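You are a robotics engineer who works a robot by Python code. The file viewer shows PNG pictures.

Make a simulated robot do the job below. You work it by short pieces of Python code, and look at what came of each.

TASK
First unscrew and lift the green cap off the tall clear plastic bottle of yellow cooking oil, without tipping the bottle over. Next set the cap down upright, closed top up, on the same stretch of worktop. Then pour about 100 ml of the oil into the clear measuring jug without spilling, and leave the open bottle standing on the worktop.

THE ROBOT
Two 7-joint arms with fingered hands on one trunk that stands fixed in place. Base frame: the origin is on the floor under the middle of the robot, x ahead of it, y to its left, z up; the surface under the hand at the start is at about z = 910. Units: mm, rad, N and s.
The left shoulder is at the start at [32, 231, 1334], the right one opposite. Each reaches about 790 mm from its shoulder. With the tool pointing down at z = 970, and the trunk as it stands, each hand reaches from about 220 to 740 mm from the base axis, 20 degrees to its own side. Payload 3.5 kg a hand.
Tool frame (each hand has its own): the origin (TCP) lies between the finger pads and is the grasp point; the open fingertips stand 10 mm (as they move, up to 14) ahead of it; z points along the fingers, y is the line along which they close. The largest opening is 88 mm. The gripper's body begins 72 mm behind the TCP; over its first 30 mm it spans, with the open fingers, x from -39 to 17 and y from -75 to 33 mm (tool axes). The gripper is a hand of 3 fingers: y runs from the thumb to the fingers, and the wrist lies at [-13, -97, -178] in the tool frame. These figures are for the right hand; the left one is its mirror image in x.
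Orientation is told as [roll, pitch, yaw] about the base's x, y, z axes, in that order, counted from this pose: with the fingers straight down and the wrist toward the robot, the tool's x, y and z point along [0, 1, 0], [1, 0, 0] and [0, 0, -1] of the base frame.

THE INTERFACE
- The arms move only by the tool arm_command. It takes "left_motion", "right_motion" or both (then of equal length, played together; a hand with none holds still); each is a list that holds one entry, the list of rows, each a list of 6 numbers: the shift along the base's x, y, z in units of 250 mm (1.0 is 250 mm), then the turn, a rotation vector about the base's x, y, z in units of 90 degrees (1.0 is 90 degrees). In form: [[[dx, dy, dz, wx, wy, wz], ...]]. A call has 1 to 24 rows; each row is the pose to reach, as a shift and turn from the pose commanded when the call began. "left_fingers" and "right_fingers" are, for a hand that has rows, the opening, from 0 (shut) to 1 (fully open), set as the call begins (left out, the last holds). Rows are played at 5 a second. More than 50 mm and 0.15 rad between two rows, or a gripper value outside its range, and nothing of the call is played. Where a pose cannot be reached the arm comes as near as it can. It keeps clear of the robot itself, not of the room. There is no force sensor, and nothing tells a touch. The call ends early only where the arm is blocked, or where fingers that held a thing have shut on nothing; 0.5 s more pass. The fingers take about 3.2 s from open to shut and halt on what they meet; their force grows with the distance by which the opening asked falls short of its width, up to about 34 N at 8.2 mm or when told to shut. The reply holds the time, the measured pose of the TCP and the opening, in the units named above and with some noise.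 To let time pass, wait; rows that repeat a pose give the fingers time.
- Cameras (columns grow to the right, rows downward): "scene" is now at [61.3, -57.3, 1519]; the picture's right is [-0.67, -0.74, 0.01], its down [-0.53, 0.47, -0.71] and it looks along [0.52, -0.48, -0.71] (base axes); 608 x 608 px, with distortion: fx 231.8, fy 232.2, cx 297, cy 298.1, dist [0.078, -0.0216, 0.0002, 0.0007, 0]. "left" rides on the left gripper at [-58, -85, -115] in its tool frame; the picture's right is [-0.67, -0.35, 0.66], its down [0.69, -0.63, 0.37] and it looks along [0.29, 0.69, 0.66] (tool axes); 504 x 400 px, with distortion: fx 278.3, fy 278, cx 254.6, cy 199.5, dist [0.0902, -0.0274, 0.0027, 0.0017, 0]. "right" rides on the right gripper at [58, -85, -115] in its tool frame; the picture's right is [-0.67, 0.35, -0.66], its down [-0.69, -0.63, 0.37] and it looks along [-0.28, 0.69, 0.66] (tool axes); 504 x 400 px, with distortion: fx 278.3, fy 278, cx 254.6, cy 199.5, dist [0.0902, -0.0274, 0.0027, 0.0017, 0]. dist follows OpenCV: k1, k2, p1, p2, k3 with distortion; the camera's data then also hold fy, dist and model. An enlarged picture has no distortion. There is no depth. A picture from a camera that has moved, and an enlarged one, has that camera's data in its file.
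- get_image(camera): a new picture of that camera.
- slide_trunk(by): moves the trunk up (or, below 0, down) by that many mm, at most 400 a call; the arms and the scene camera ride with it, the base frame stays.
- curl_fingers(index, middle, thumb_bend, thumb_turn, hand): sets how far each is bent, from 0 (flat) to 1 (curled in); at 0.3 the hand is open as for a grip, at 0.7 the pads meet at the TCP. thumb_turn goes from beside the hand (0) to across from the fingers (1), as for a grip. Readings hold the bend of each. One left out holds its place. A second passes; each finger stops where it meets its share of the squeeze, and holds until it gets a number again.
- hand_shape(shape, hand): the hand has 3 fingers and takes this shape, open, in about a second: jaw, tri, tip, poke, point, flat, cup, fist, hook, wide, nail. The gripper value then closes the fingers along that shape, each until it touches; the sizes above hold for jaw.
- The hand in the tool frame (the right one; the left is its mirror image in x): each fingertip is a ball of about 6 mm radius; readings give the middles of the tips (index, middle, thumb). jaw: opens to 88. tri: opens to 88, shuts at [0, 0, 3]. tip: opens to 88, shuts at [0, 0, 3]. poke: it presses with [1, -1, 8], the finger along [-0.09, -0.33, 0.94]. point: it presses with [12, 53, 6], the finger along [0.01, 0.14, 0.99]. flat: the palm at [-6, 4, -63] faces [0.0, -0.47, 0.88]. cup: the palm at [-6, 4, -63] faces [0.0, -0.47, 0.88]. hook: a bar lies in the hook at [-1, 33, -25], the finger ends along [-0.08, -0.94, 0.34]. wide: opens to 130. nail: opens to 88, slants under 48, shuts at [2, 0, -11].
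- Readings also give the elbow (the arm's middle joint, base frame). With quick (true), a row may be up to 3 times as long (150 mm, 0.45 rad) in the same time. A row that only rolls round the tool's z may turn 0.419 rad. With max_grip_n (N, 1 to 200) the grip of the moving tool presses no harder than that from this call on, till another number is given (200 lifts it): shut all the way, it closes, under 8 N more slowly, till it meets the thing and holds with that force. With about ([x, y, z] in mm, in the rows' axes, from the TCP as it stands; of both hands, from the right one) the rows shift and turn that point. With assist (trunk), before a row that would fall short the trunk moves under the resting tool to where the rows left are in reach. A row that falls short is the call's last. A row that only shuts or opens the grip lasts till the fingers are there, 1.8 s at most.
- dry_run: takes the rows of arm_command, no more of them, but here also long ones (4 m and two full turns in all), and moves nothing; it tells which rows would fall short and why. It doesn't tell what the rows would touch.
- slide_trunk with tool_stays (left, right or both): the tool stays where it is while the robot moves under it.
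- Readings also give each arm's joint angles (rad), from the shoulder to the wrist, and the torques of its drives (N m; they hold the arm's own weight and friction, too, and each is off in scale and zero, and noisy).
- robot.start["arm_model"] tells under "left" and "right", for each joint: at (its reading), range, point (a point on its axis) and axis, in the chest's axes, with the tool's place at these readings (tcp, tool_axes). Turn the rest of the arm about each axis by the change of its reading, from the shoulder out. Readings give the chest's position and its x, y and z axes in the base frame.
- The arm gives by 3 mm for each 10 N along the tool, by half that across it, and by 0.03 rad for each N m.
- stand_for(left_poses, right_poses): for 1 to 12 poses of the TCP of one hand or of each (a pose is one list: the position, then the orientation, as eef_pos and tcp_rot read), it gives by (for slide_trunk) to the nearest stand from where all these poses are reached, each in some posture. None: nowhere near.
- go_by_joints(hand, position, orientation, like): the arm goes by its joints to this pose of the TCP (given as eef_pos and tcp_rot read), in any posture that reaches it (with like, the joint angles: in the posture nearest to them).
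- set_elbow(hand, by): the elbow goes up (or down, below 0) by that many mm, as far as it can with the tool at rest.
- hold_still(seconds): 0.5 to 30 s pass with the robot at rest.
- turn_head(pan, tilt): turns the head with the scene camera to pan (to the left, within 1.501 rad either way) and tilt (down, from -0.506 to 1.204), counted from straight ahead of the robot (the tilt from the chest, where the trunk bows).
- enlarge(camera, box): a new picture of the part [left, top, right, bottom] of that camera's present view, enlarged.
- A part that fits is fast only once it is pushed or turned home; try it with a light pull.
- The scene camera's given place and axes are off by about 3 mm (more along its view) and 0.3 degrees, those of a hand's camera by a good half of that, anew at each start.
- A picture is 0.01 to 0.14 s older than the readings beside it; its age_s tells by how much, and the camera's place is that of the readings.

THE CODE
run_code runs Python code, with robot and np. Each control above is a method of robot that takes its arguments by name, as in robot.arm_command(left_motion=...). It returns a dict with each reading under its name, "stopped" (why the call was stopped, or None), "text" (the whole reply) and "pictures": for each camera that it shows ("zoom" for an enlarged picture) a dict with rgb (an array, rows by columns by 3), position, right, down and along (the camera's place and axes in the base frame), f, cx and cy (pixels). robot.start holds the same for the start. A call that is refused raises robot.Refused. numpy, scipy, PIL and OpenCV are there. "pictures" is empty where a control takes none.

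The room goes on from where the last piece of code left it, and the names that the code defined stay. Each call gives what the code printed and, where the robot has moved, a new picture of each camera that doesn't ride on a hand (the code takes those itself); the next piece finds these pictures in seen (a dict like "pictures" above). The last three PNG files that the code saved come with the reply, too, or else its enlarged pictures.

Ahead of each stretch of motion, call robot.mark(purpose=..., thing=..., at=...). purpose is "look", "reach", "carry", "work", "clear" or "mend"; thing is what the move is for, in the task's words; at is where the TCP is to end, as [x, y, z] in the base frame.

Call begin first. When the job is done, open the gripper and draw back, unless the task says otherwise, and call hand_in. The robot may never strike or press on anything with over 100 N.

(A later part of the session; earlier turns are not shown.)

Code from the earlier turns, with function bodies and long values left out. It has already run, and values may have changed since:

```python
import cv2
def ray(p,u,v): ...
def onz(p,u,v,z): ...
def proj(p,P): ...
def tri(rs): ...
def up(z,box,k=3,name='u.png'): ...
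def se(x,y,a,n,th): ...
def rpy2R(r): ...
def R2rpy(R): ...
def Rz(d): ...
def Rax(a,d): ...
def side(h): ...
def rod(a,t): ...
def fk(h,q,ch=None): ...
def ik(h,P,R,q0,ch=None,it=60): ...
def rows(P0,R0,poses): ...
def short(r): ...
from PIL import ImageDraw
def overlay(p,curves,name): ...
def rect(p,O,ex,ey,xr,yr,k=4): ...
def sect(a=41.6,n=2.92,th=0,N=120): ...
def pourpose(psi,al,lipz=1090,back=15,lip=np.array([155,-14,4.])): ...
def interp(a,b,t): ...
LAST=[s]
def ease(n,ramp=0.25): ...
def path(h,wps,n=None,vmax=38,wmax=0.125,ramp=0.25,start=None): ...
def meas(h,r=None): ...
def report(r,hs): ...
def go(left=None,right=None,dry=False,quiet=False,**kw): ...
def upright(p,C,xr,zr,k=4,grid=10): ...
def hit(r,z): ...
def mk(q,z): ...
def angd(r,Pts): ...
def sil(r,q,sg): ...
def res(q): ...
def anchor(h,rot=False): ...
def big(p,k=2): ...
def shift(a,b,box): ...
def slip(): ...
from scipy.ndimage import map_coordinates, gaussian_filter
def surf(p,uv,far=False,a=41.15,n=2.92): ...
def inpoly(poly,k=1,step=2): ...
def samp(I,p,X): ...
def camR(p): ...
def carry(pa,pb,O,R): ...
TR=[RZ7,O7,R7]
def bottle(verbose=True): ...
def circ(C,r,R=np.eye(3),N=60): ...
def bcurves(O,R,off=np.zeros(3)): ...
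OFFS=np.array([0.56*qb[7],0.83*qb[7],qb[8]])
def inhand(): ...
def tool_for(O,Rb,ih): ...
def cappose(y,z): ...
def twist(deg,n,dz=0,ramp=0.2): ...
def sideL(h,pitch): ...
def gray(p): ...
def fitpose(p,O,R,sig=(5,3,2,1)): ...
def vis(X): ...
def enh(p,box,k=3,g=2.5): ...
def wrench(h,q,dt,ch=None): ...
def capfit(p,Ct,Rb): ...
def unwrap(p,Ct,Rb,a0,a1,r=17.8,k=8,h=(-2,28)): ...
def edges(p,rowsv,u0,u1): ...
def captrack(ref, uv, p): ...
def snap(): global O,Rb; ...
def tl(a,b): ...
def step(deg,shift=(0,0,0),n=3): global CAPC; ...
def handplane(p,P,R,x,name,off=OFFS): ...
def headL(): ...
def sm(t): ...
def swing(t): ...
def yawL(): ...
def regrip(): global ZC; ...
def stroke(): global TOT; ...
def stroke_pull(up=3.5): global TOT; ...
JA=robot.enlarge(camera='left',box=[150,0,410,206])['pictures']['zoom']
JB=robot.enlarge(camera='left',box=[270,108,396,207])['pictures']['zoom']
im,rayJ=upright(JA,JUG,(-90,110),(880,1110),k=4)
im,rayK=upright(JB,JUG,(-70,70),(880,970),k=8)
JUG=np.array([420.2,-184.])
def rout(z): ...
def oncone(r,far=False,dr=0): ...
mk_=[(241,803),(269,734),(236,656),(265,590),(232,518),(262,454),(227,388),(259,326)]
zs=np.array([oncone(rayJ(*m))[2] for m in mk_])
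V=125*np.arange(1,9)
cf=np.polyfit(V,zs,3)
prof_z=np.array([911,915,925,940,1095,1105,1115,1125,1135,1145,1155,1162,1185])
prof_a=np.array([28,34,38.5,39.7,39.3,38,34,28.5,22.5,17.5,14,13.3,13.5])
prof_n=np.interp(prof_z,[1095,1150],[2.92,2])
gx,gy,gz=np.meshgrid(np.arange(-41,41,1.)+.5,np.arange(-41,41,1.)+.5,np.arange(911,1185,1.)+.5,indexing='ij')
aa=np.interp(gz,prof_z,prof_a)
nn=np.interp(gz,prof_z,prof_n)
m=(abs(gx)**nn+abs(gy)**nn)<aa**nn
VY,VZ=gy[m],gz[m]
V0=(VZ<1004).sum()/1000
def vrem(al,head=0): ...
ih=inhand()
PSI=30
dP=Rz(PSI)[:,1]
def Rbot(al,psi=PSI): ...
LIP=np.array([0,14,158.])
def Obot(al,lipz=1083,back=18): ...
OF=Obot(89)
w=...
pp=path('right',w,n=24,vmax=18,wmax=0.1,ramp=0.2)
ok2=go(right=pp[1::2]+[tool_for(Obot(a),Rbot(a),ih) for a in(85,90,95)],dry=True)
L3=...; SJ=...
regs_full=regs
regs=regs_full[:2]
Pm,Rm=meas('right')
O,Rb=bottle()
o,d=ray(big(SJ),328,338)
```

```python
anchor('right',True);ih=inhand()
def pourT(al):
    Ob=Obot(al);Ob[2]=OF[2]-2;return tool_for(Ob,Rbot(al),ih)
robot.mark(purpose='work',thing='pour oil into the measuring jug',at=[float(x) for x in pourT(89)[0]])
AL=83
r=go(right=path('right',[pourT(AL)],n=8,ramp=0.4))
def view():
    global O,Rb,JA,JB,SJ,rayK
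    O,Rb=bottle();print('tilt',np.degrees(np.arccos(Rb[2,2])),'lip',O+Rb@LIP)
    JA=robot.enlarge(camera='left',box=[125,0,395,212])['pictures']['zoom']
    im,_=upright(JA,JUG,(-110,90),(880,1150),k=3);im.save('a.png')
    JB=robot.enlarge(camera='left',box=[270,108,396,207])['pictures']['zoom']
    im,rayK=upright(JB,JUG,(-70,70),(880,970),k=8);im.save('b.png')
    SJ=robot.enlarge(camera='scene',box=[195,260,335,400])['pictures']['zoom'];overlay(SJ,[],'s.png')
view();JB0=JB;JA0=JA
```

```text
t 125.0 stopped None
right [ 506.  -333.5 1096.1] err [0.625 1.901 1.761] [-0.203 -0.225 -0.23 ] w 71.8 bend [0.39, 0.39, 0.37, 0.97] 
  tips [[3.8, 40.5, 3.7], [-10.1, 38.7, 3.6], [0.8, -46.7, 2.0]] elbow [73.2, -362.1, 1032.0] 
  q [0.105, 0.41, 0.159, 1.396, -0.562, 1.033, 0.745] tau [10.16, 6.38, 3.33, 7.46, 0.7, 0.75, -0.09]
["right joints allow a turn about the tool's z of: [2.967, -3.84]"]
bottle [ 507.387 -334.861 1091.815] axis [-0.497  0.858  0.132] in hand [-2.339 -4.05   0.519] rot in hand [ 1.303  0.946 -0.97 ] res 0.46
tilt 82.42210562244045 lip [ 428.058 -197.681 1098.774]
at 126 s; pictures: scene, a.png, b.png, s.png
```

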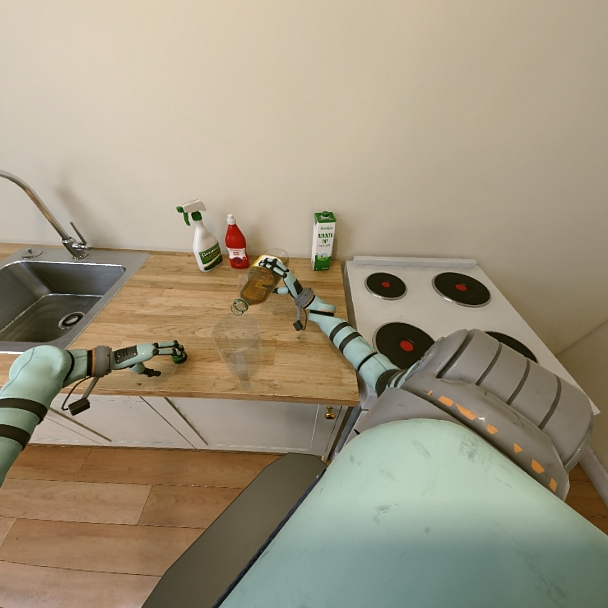

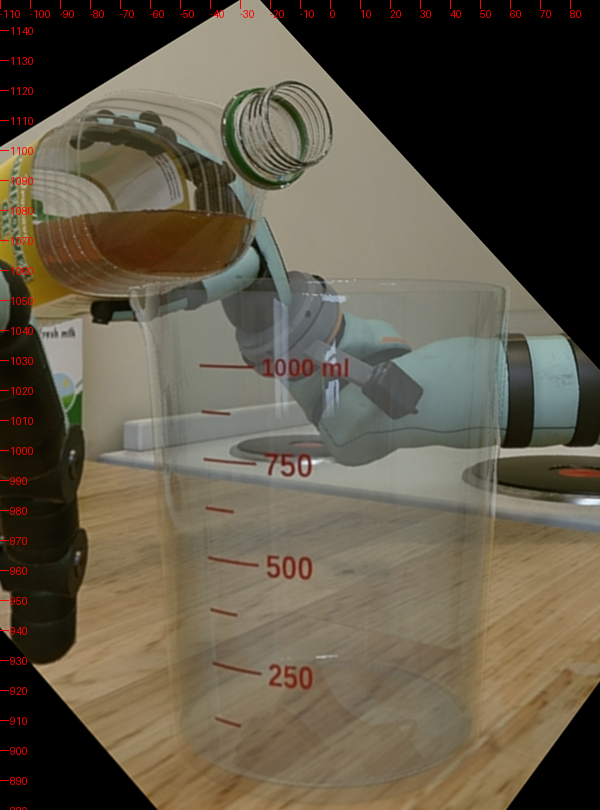

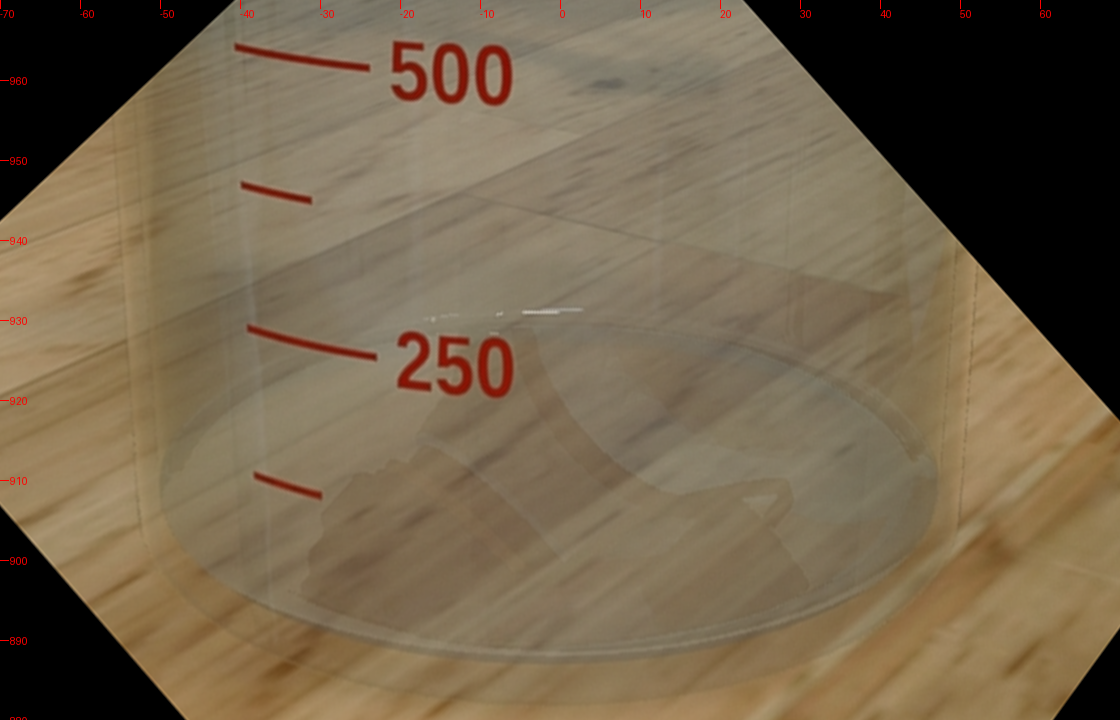

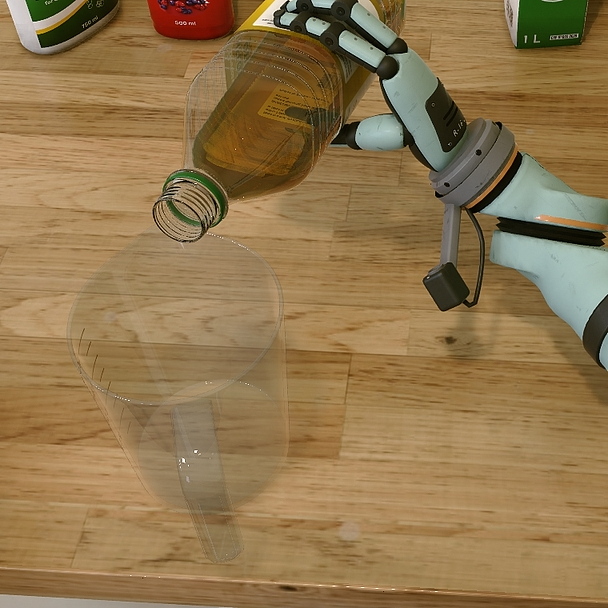

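```python
def tilt_to(a,n,hold=0,quiet=True):
    global AL
    T=[pourT(AL+(a-AL)*t) for t in ease(n,.3)];T+=[T[-1]]*hold;AL=a;return go(right=T,quiet=quiet)
r=tilt_to(88,8,2,quiet=False);view()
```

```text
t 127.9 stopped None
right [ 504.2 -332.6 1094.2] err [-1.021  2.534  0.115] [-0.267 -0.216 -0.31 ] w 71.7 bend [0.39, 0.39, 0.38, 0.97] 
  tips [[3.8, 40.5, 3.7], [-10.1, 38.7, 3.6], [0.8, -46.7, 2.0]] elbow [74.3, -369.3, 1041.2] 
  q [0.117, 0.429, 0.152, 1.37, -0.599, 1.096, 0.674] tau [9.98, 6.54, 3.7, 7.39, 0.85, 0.83, -0.09]
["right joints allow a turn about the tool's z of: [2.967, -3.665]"]
bottle [ 505.799 -334.55  1090.993] axis [-0.5    0.865  0.046] in hand [-2.563 -3.149  0.402] rot in hand [ 1.4    0.88  -0.783] res 0.45
tilt 87.37743940803992 lip [ 426.48  -197.354 1084.237]
at 128 s; pictures: scene, a.png, b.png, s.png
```

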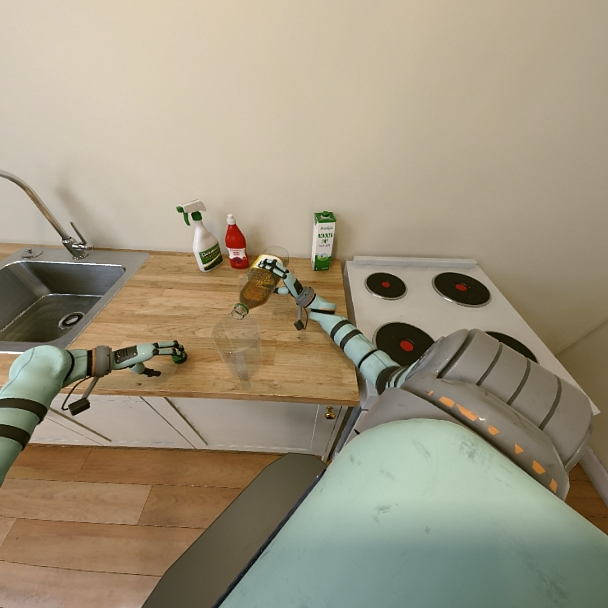

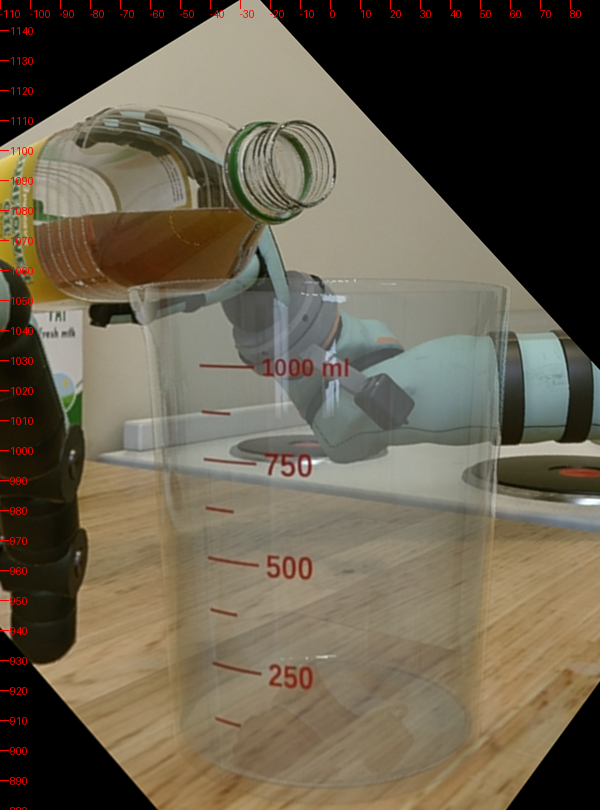

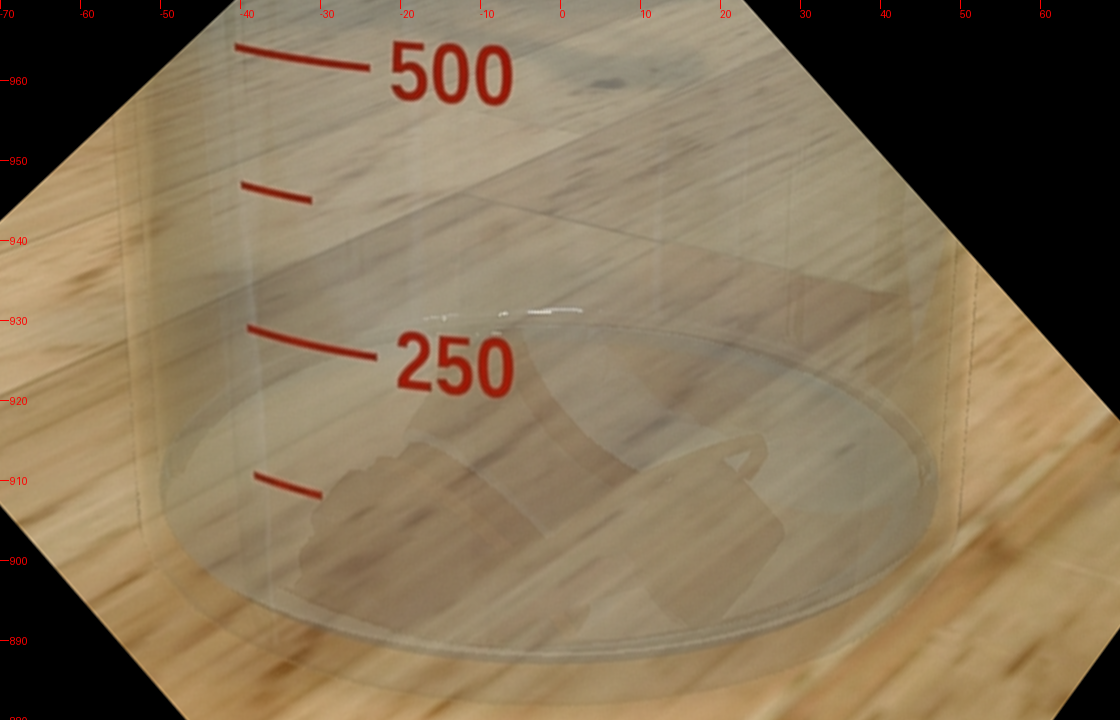

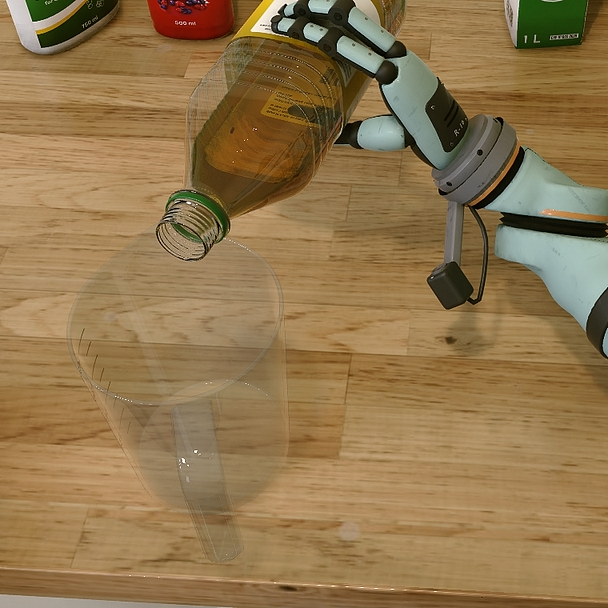

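```python
JB0=JB
r=tilt_to(89.5,4,3,quiet=False);view()
```

```text
t 129.7 stopped None
right [ 504.1 -333.  1094.5] err [-0.959  1.854  0.494] [-0.221 -0.269 -0.243] w 71.7 bend [0.39, 0.39, 0.38, 0.97] 
  tips [[3.8, 40.5, 3.7], [-10.1, 38.7, 3.6], [0.8, -46.7, 2.0]] elbow [77.4, -367.4, 1036.2] 
  q [0.122, 0.438, 0.15, 1.36, -0.609, 1.117, 0.651] tau [9.64, 6.63, 3.7, 7.51, 0.87, 0.81, -0.07]
["right joints allow a turn about the tool's z of: [2.967, -3.665]"]
bottle [ 505.793 -335.498 1090.641] axis [-0.502  0.865  0.016] in hand [-2.995 -3.871  0.202] rot in hand [ 1.176  0.872 -0.865] res 0.43
tilt 89.0878213053935 lip [ 426.458 -198.625 1079.159]
at 133 s; pictures: scene, a.png, b.png, s.png
```

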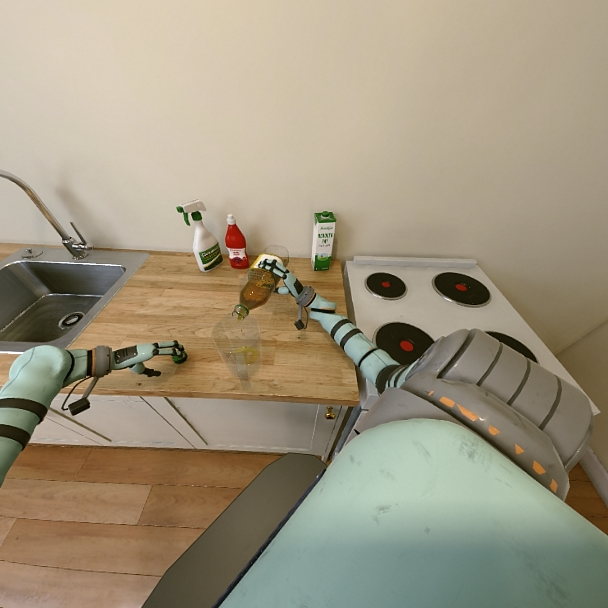

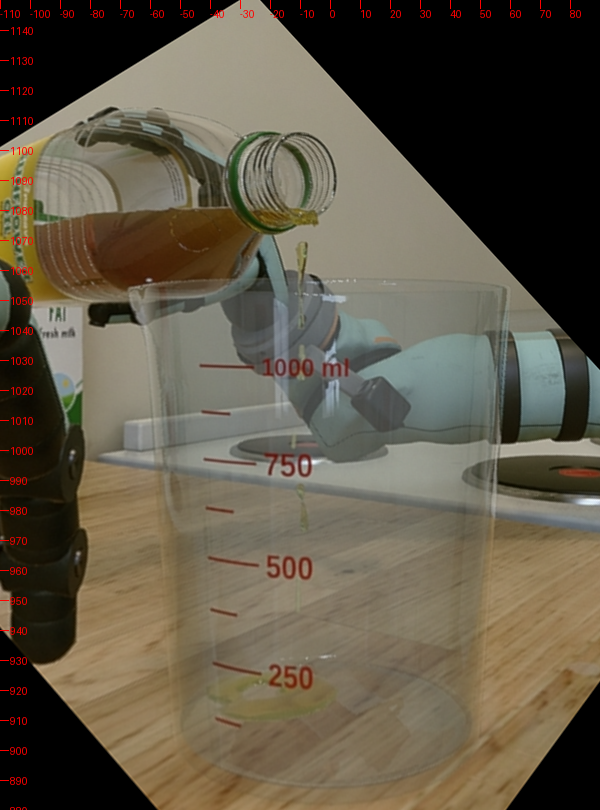

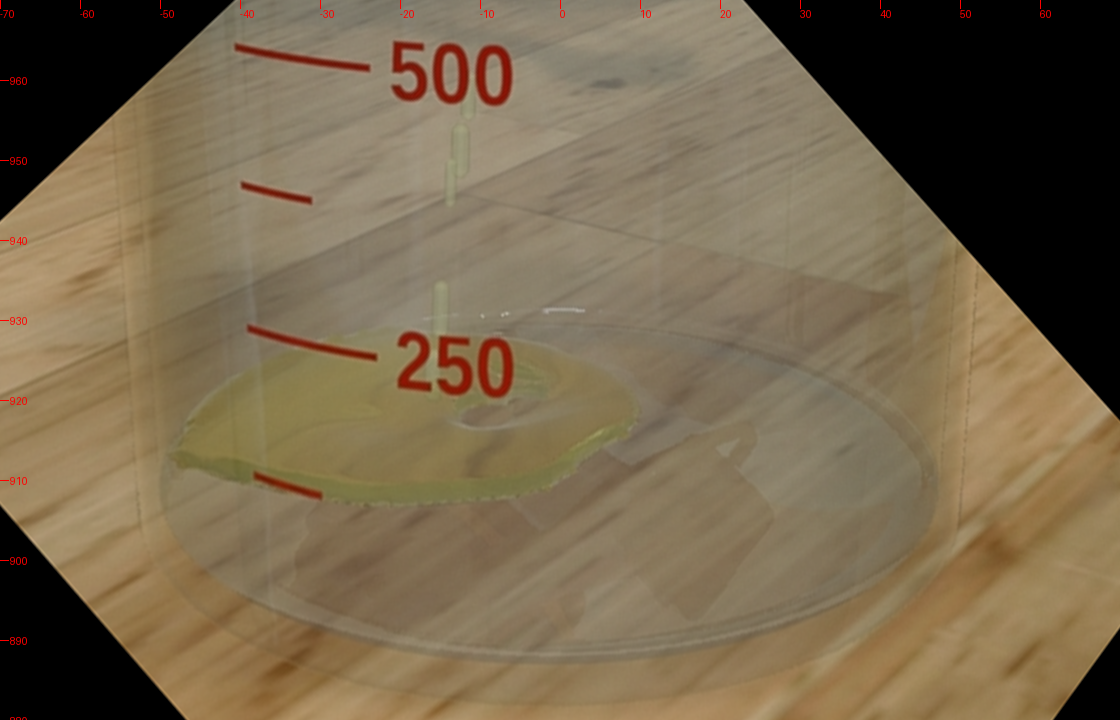

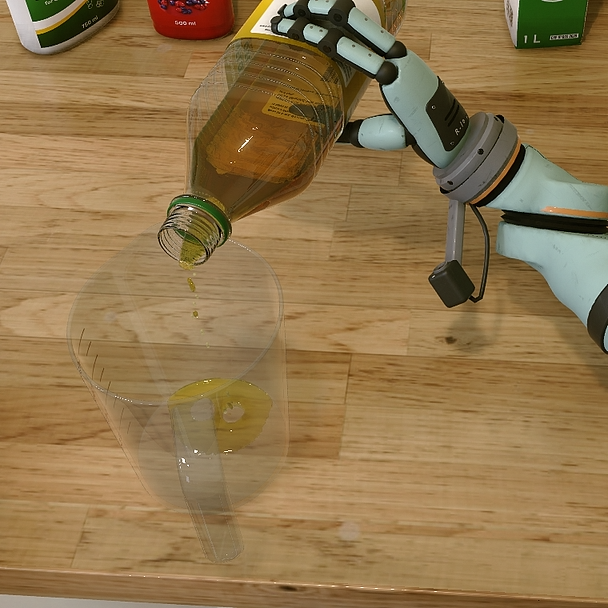

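```python
def rin(z):return rout(z)-2.4
LV=[]
def jugpic():
    g=robot.enlarge(camera='left',box=[270,108,396,207]);return g['pictures']['zoom']
def ann(p,name):
    im,_=upright(p,JUG,(-70,70),(880,970),k=8);a=np.array(im)
    # align on the red marks
    def red(a):a=a.astype(np.float32);return np.clip((a[...,0]-2*a[...,1])/60,0,1)
    m=cv2.matchTemplate(red(a)[:420,190:560],red(REFJ)[25:400,215:535],cv2.TM_CCORR);_,_,_,l=cv2.minMaxLoc(m);dx,dy=l[0]-25,l[1]-25
    d=ImageDraw.Draw(im)
    for V_,uv in LEV.items():
        for i in(8,20,33,45,98,110):
            x,y=uv[i];d.line([(x+dx-7,y+dy),(x+dx+7,y+dy)],fill=(0,0,255));
            if i in(33,98):d.text((x+dx+9,y+dy-5),str(V_),fill=(0,0,255))
    im.save(name);return a,(dx,dy)
# reference: empty jug, with the marks' heights taken anew in this very picture
imr,rayK=upright(JB0,JUG,(-70,70),(880,970),k=8);REFJ=np.array(imr)
z125=oncone(rayK(321,496))[2];z250=oncone(rayK(376,357))[2];DZ=((z125-zs[0])+(z250-zs[1]))/2;print(z125,z250,DZ,oncone(rayK(555,660),dr=-2.5))
def toup(X,p=JB0):
    o=p['position'];d=np.r_[JUG-o[:2],0];D=np.linalg.norm(d);d/=D;ex=np.array([d[1],-d[0],0]);Y=o+(X-o)*(D/((X-o)@d))[:,None]
    return np.c_[((Y-np.r_[JUG,0])@ex+70)*8,(970-Y[:,2])*8]
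def levcurve(V_):z=np.polyval(cf,V_)+DZ;return toup(circ([*JUG,z],rin(z),N=121))
LEV={V_:levcurve(V_) for V_ in(0,25,50,75,100,125)}
r=tilt_to(90.5,3,6);print(r['time_s'])
p1=jugpic();ann(p1,'b.png')
```

```text
929.1949222137704 945.4672491565813 -1.6001263244341999 [ 429.194 -136.126  913.507]
137.6
at 138 s; pictures: scene, b.png
```

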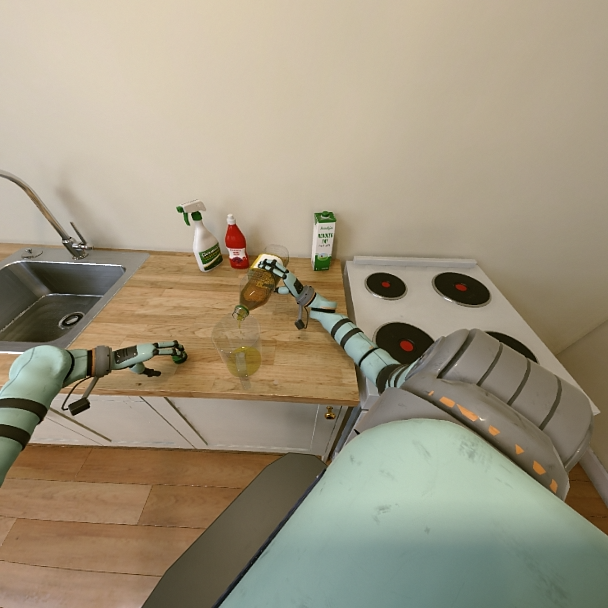

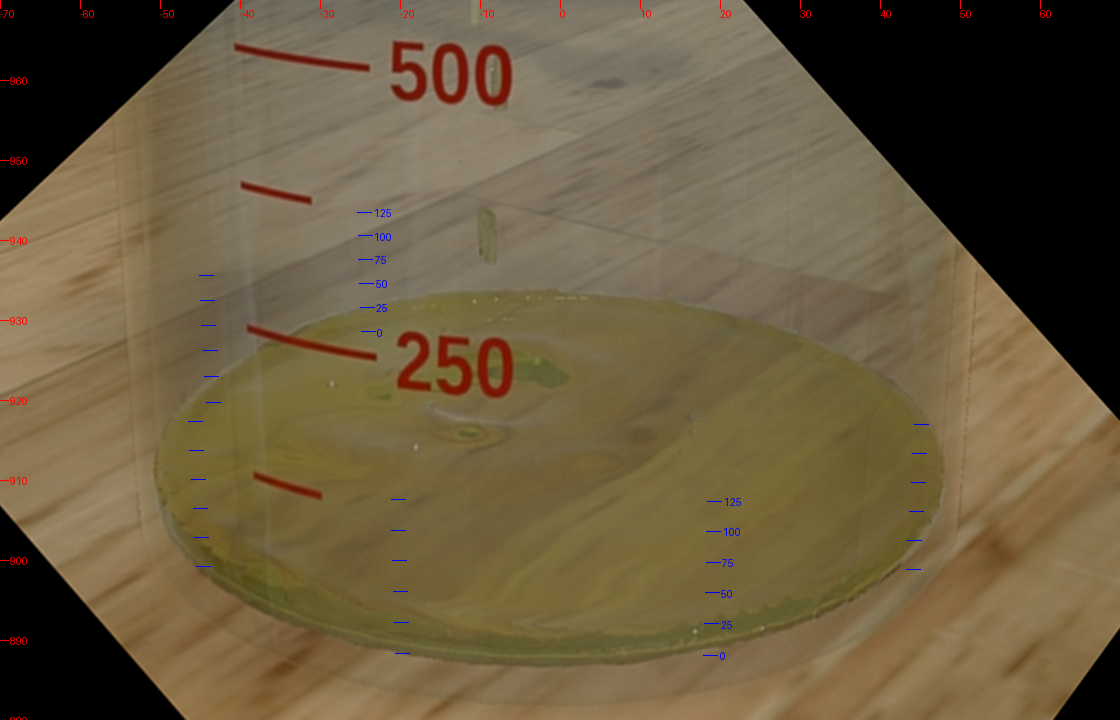

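```python
VS=np.arange(0,200,1.);angs=np.radians(np.linspace(225,258,30))
ZZ=np.polyval(cf,VS)+DZ
XX=np.stack([JUG[0]+rin(ZZ)[:,None]*np.cos(angs),JUG[1]+rin(ZZ)[:,None]*np.sin(angs),ZZ[:,None]+0*angs],-1)
UV=proj(JB0,XX.reshape(-1,3)).reshape(len(VS),-1,2).astype(np.float32)
def redm(a):a=a.astype(np.float32);return np.clip((a[...,0]-2*a[...,1])/60,0,1)
RM=redm(JB0['rgb'])
def level(p):
    m=cv2.matchTemplate(redm(p['rgb']),RM[15:-15,15:-15],cv2.TM_CCORR);l=cv2.minMaxLoc(m)[3];dx,dy=l[0]-15,l[1]-15
    a=cv2.remap(p['rgb'],UV[...,0]+dx,UV[...,1]+dy,cv2.INTER_LINEAR).astype(float)
    y=gaussian_filter(np.median(a[...,2]/a[...,1],1),1.5);g=np.gradient(y);return VS[np.argmax(g)],g.max()
print('check',level(p1))
log=[]
def read():
    p=jugpic();v,g=level(p);log.append((LAST[0]['time_s'],AL,v));LV.append(p);print(log[-1],round(g,3));return v
v=read()
if 22<level(p1)[0]<36 and v<70:
    tilt_to(91.7,3,1);v=read()
    for i in range(14):
        rate=max(0,(log[-1][2]-log[max(0,len(log)-3)][2])/(log[-1][0]-log[max(0,len(log)-3)][0]))
        if v+max(rate,4)*1.5>=99:break
        tilt_to(min(AL+(0.35 if rate<7 else 0.1),93.3),2);v=read()
r=tilt_to(85,4,5,quiet=False);v=read();ann(LV[-1],'b.png')
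JA=robot.enlarge(camera='left',box=[125,0,395,212])['pictures']['zoom'];upright(JA,JUG,(-110,90),(880,1150),k=3)[0].save('a.png')
```

```text
check (np.float64(15.0), np.float64(0.025827738857803817))
(137.6, 90.5, np.float64(32.0)) 0.025
t 143.7 stopped None
right [ 504.5 -333.8 1095.9] err [-0.885  1.618  1.661] [-0.344  0.009 -0.263] w 71.7 bend [0.39, 0.39, 0.38, 0.97] 
  tips [[3.8, 40.5, 3.7], [-10.1, 38.7, 3.6], [0.8, -46.7, 2.0]] elbow [75.0, -366.0, 1033.0] 
  q [0.11, 0.426, 0.154, 1.384, -0.572, 1.058, 0.719] tau [9.77, 6.23, 3.61, 7.36, 0.74, 0.8, -0.1]
["right joints allow a turn about the tool's z of: [2.967, -3.84]"]
(143.7, 85, np.float64(45.0)) 0.006
at 144 s; pictures: scene, b.png, a.png
```

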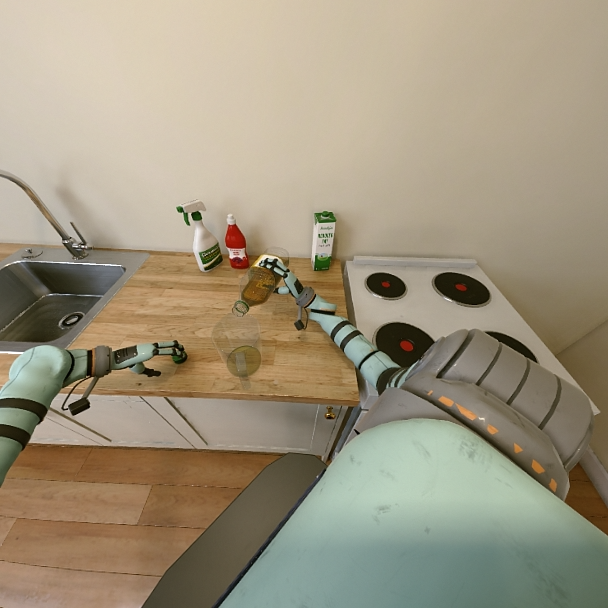

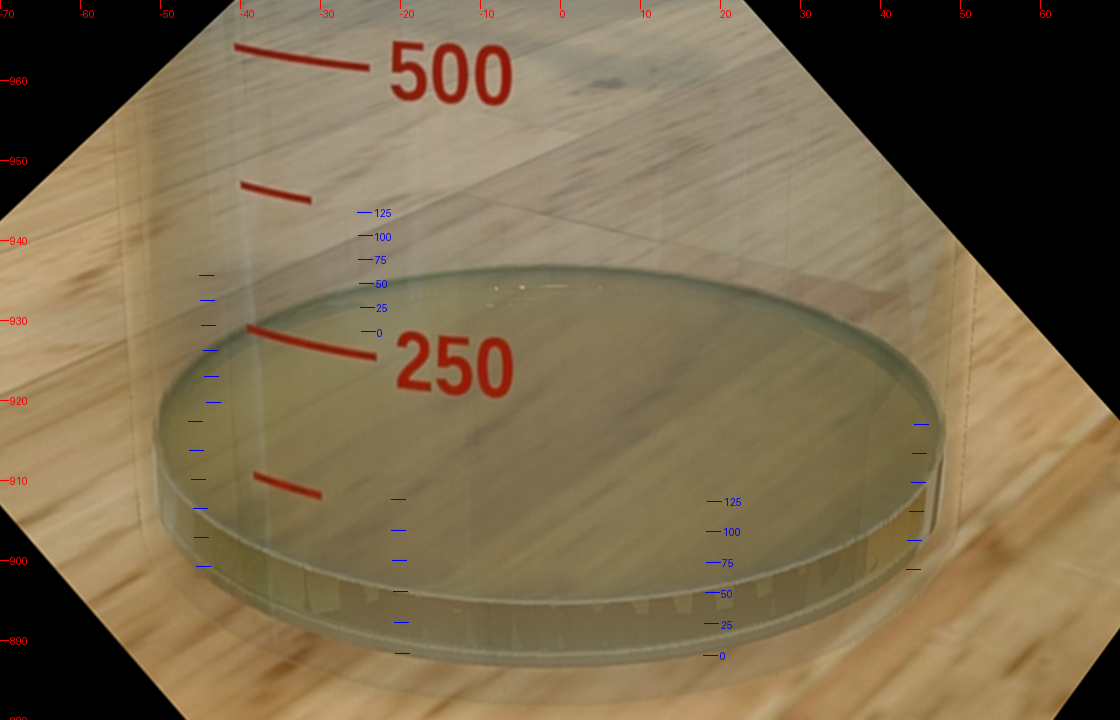

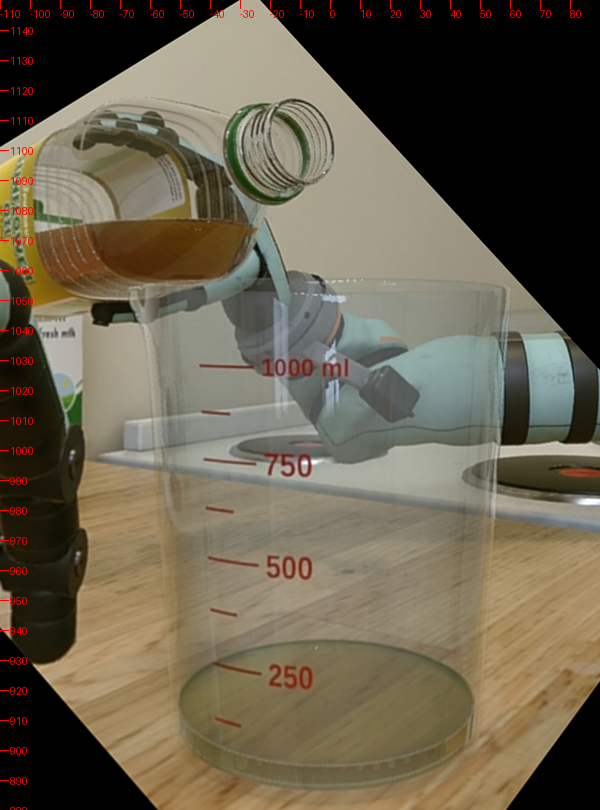

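```python
o=JB0['position'];d_=np.r_[JUG-o[:2],0];d_/=np.linalg.norm(d_);ex_=np.array([d_[1],-d_[0],0]);JC=JUG-1.25*ex_[:2]
az=np.degrees(np.arctan2(d_[1],d_[0]));angs=np.radians(np.linspace(az-35,az-5,40))
XX=np.stack([JC[0]+rin(ZZ)[:,None]*np.cos(angs),JC[1]+rin(ZZ)[:,None]*np.sin(angs),ZZ[:,None]+0*angs],-1)
UV=proj(JB0,XX.reshape(-1,3)).reshape(len(VS),-1,2).astype(np.float32)
E0=cv2.remap(JB0['rgb'],UV[...,0],UV[...,1],cv2.INTER_LINEAR).astype(float)
def level(p,dbg=False):
    m=cv2.matchTemplate(redm(p['rgb']),RM[15:-15,15:-15],cv2.TM_CCORR);l=cv2.minMaxLoc(m)[3];dx,dy=l[0]-15,l[1]-15
    a=cv2.remap(p['rgb'],UV[...,0]+dx,UV[...,1]+dy,cv2.INTER_LINEAR).astype(float)
    y=gaussian_filter(np.median(a[...,2]/E0[...,2],1),1.2);y/=np.median(y[160:]);g=np.gradient(y)
    i=np.nonzero(y[:160]<0.87)[0]
    if dbg:print(dx,dy,np.round(y[:80:3],2),VS[np.argmax(g)])
    return (VS[i[-1]] if len(i) else 0),g.max()
for p_ in(p1,LV[0],LV[1]):print(level(p_,True))
ann(LV[0],'a.png')
JC_=robot.enlarge(camera='left',box=[292,160,342,200])['pictures']['zoom']
upright(JC_,JUG,(-60,0),(880,930),k=18)[0].save('b.png')
```

```text
0 0 [0.73 0.73 0.7  0.69 0.72 0.81 0.96 0.99 0.99 0.99 1.   1.   1.   1.   1.   1.   1.   1.   1.   1.   1.   1.   1.   1.   1.   1.   1.  ] 16.0
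(np.float64(16.0), np.float64(0.05213323594863628))
0 0 [0.65 0.66 0.67 0.67 0.67 0.65 0.64 0.63 0.62 0.63 0.7  0.83 0.96 0.99 0.99 1.   1.   1.   1.   1.   1.   1.   1.   1.   1.   1.   1.  ] 33.0
(np.float64(33.0), np.float64(0.04861448899580301))
0 0 [0.78 0.79 0.79 0.79 0.79 0.79 0.78 0.78 0.79 0.79 0.79 0.77 0.75 0.71 0.67 0.74 0.89 0.98 0.99 0.99 1.   1.   1.   1.   1.   1.   1.  ] 46.0
(np.float64(47.0), np.float64(0.050289843805627454))
at 144 s; pictures: a.png, b.png
```

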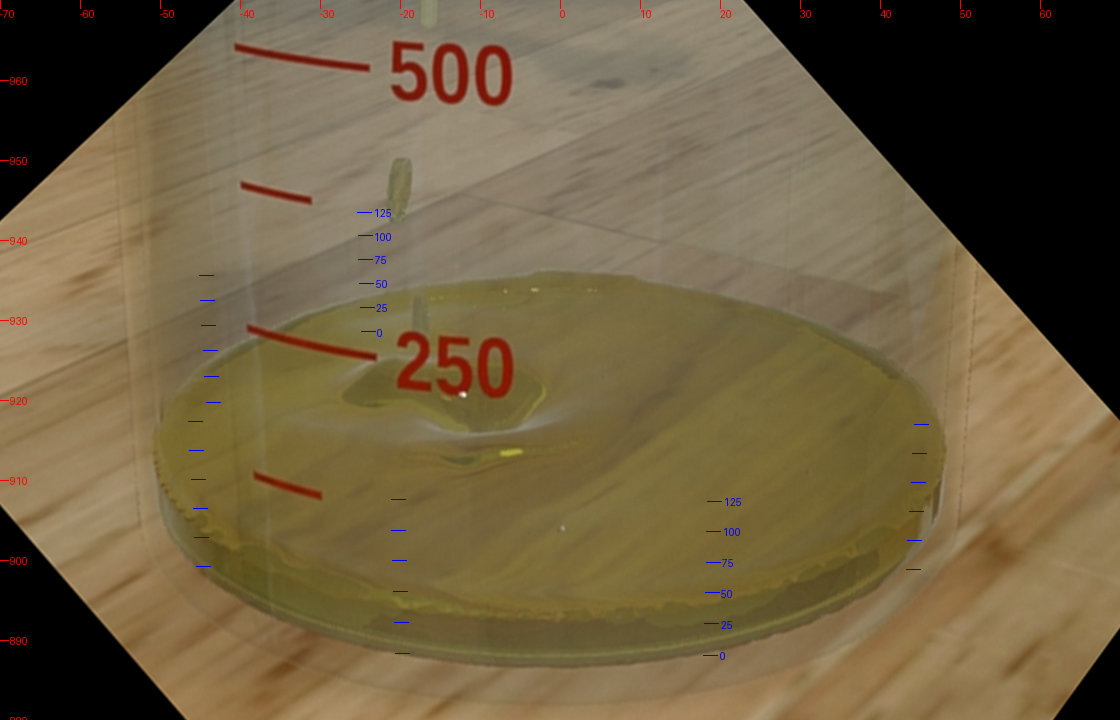

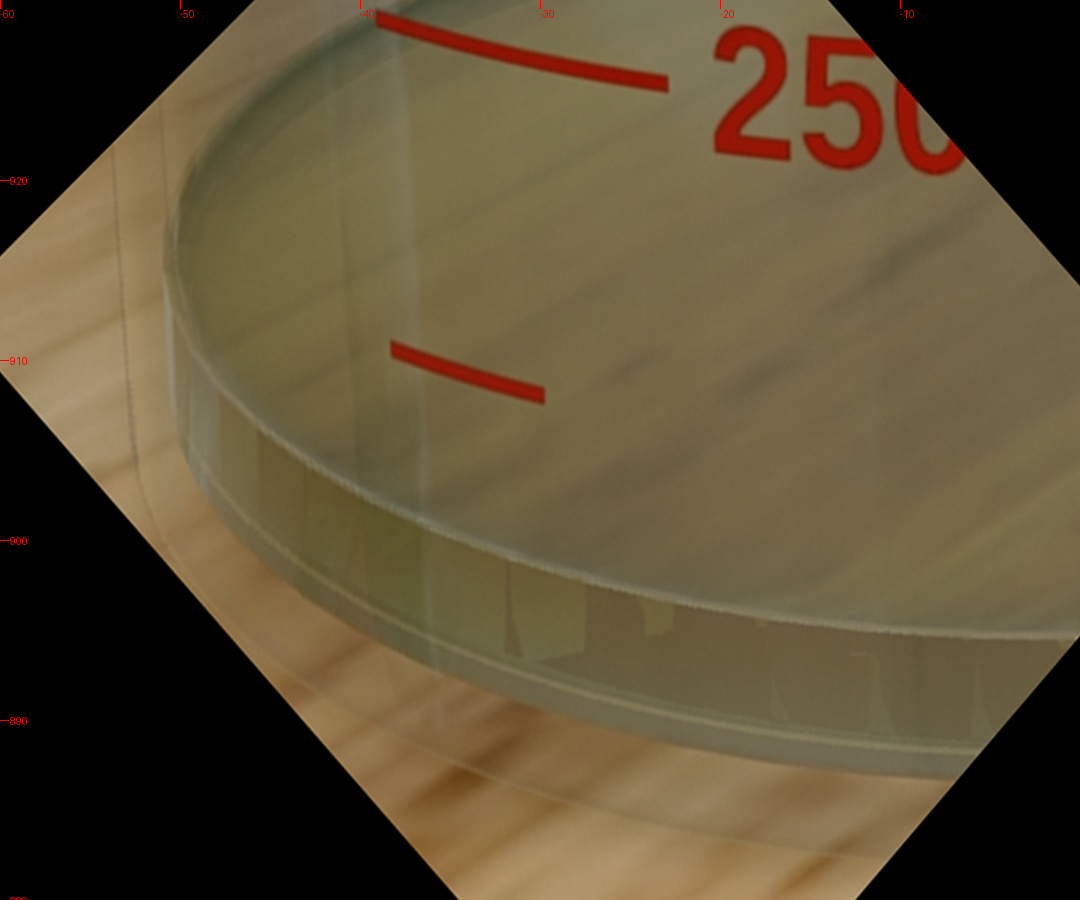

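```python
log=[]
tilt_to(91.2,7,3);v=read()
hold=0
for i in range(14):
    tilt_to(min(AL+(0.2 if v<72 else 0.05),93),2);v=read()
    k=max(0,len(log)-4);rate=np.clip((log[-1][2]-log[k][2])/(log[-1][0]-log[k][0]),4,15)
    left_=(100-6-v)/rate-1.0
    if left_<1.3:
        hold=int(max(0,round(left_*5)));break
print('rate',rate,'hold',hold)
T=[pourT(AL)]*hold+[pourT(AL+(85-AL)*t) for t in ease(4,.3)];T+=[T[-1]]*4;AL=85
r=go(right=T);v=read();ann(LV[-1],'b.png')
JA=robot.enlarge(camera='left',box=[125,0,395,212])['pictures']['zoom'];upright(JA,JUG,(-110,90),(880,1150),k=3)[0].save('a.png')
```

```text
(146.2, 91.2, np.float64(44.0)) 0.06
(147.7, 91.4, np.float64(52.0)) 0.049
(149.3, 91.60000000000001, np.float64(65.0)) 0.054
(150.7, 91.80000000000001, np.float64(79.0)) 0.059
rate 7.777777777777778 hold 5
t 154.3 stopped None
right [ 506.5 -334.5 1095.7] err [1.115 0.918 1.461] [-0.177 -0.288 -0.047] w 71.7 bend [0.39, 0.39, 0.38, 0.97] 
  tips [[3.8, 40.5, 3.7], [-10.1, 38.7, 3.6], [0.8, -46.7, 2.0]] elbow [75.8, -369.6, 1036.2] 
  q [0.113, 0.426, 0.15, 1.374, -0.567, 1.068, 0.709] tau [9.95, 6.37, 3.52, 6.92, 0.69, 0.76, -0.13]
["right joints allow a turn about the tool's z of: [2.967, -3.84]"]
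(154.3, 85, np.float64(96.0)) 0.047
at 155 s; pictures: scene, b.png, a.png
```

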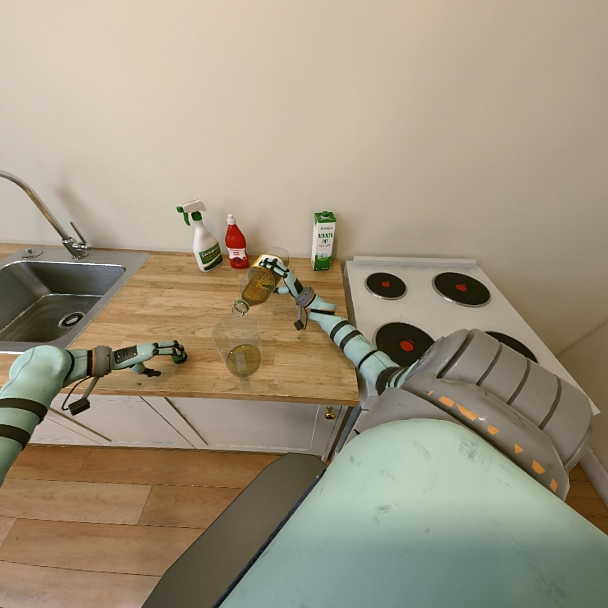

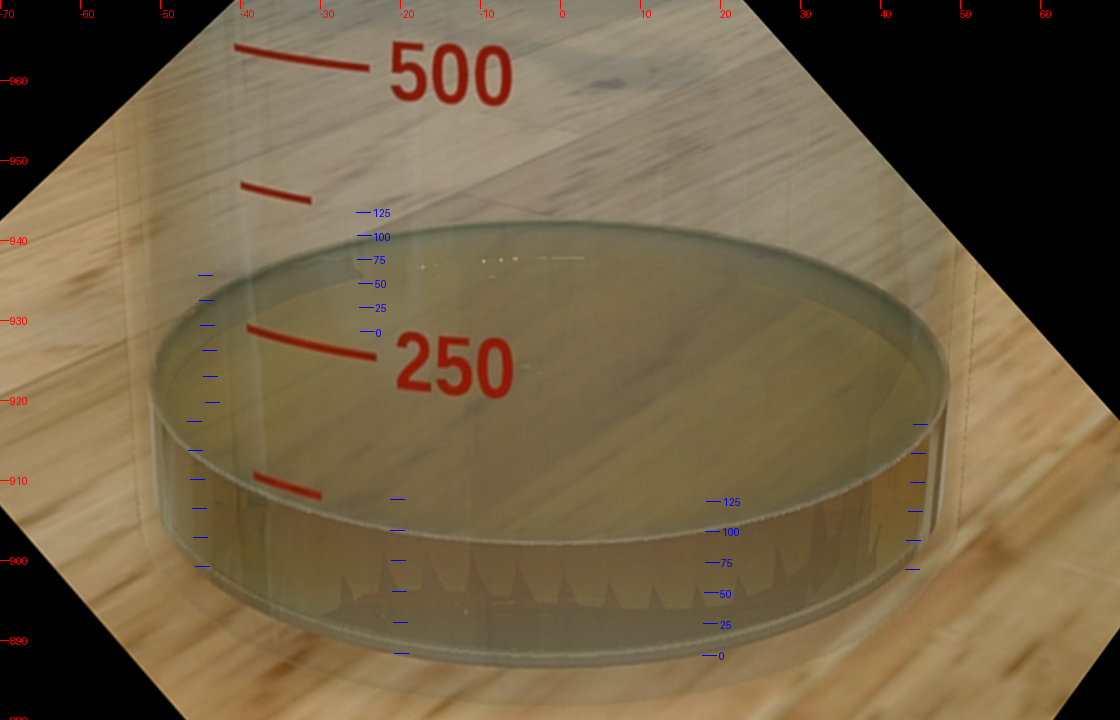

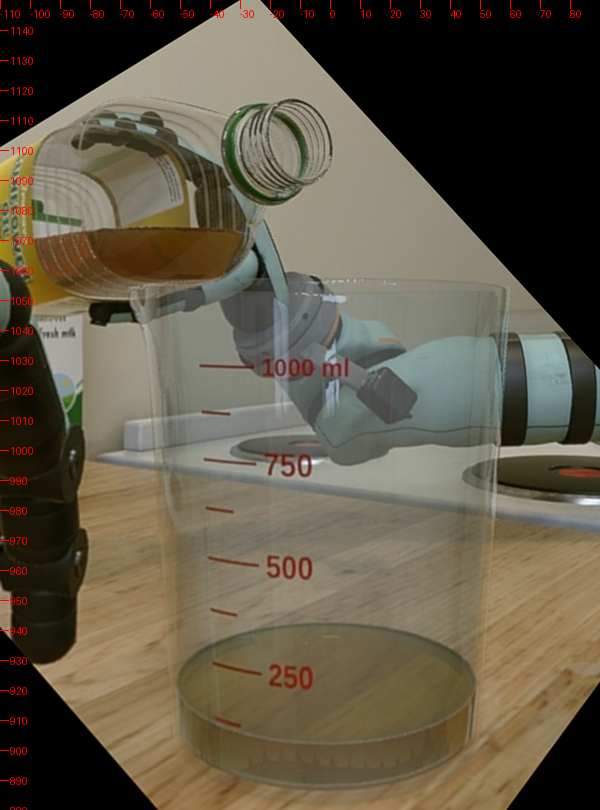

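```python
O,Rb=bottle();anchor('right',True);ih=inhand()
HOME=np.array([621,-437.]);PH=8.5
w=[tool_for(O+[1,-1,1],Rbot(65),ih),tool_for([540,-362,1085],Rbot(25,24),ih),tool_for([605,-422,1058],Rbot(3,11),ih),tool_for([*HOME,1039],Rbot(0,PH),ih)]
pp=path('right',w,n=23,vmax=14,wmax=0.1,ramp=0.22)
robot.mark(purpose='carry',thing='bottle of cooking oil',at=[float(x) for x in tool_for([*HOME,1027],Rbot(0,PH),ih)[0]])
if go(right=pp,dry=True):
    r=go(right=pp);regs=regs_full;O,Rb=bottle()
    SZ=robot.enlarge(camera='scene',box=[225,200,325,300])['pictures']['zoom'];overlay(SZ,bcurves(O,Rb,OFFS)[:2]+[(circ(O+158*Rb[:,2]-OFFS,14.5,Rb),'red')],'s.png');overlay(big(TR[0]),bcurves(O,Rb)[:2],'a.png')
```

```text
bottle [ 507.181 -336.544 1091.933] axis [-0.503  0.859  0.096] in hand [-2.375 -3.604 -0.45 ] rot in hand [ 1.265  0.883 -1.058] res 0.45
23 every row is in reach
right fingertips at the last pose, as now bent (base frame): [[632.0, -478.0, 1046.0], [632.0, -477.0, 1032.0], [615.0, -393.0, 1041.0]]
t 160.4 stopped None
right [ 621.7 -440.3 1040.2] err [-0.297  0.132 -1.262] [-0.27  -0.045  0.008] w 71.9 bend [0.38, 0.39, 0.38, 0.98] 
  tips [[3.8, 40.5, 3.7], [-10.3, 40.4, 4.1], [-1.3, -45.6, 2.6]] elbow [169.6, -250.0, 1039.5] 
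  q [0.454, 0.009, 0.642, 1.257, -0.073, -0.014, 1.424] tau [14.29, 4.0, -1.27, 8.06, 0.02, 1.1, -0.06]
["right joints allow a turn about the tool's z of: [2.793, -1.222]"]
bottle [ 620.697 -435.602 1035.692] axis [ 0.014 -0.001  1.   ] in hand [-4.373 -4.919 -0.275] rot in hand [1.813 1.605 4.18 ] res 0.9
at 160 s; pictures: scene, s.png, a.png
```

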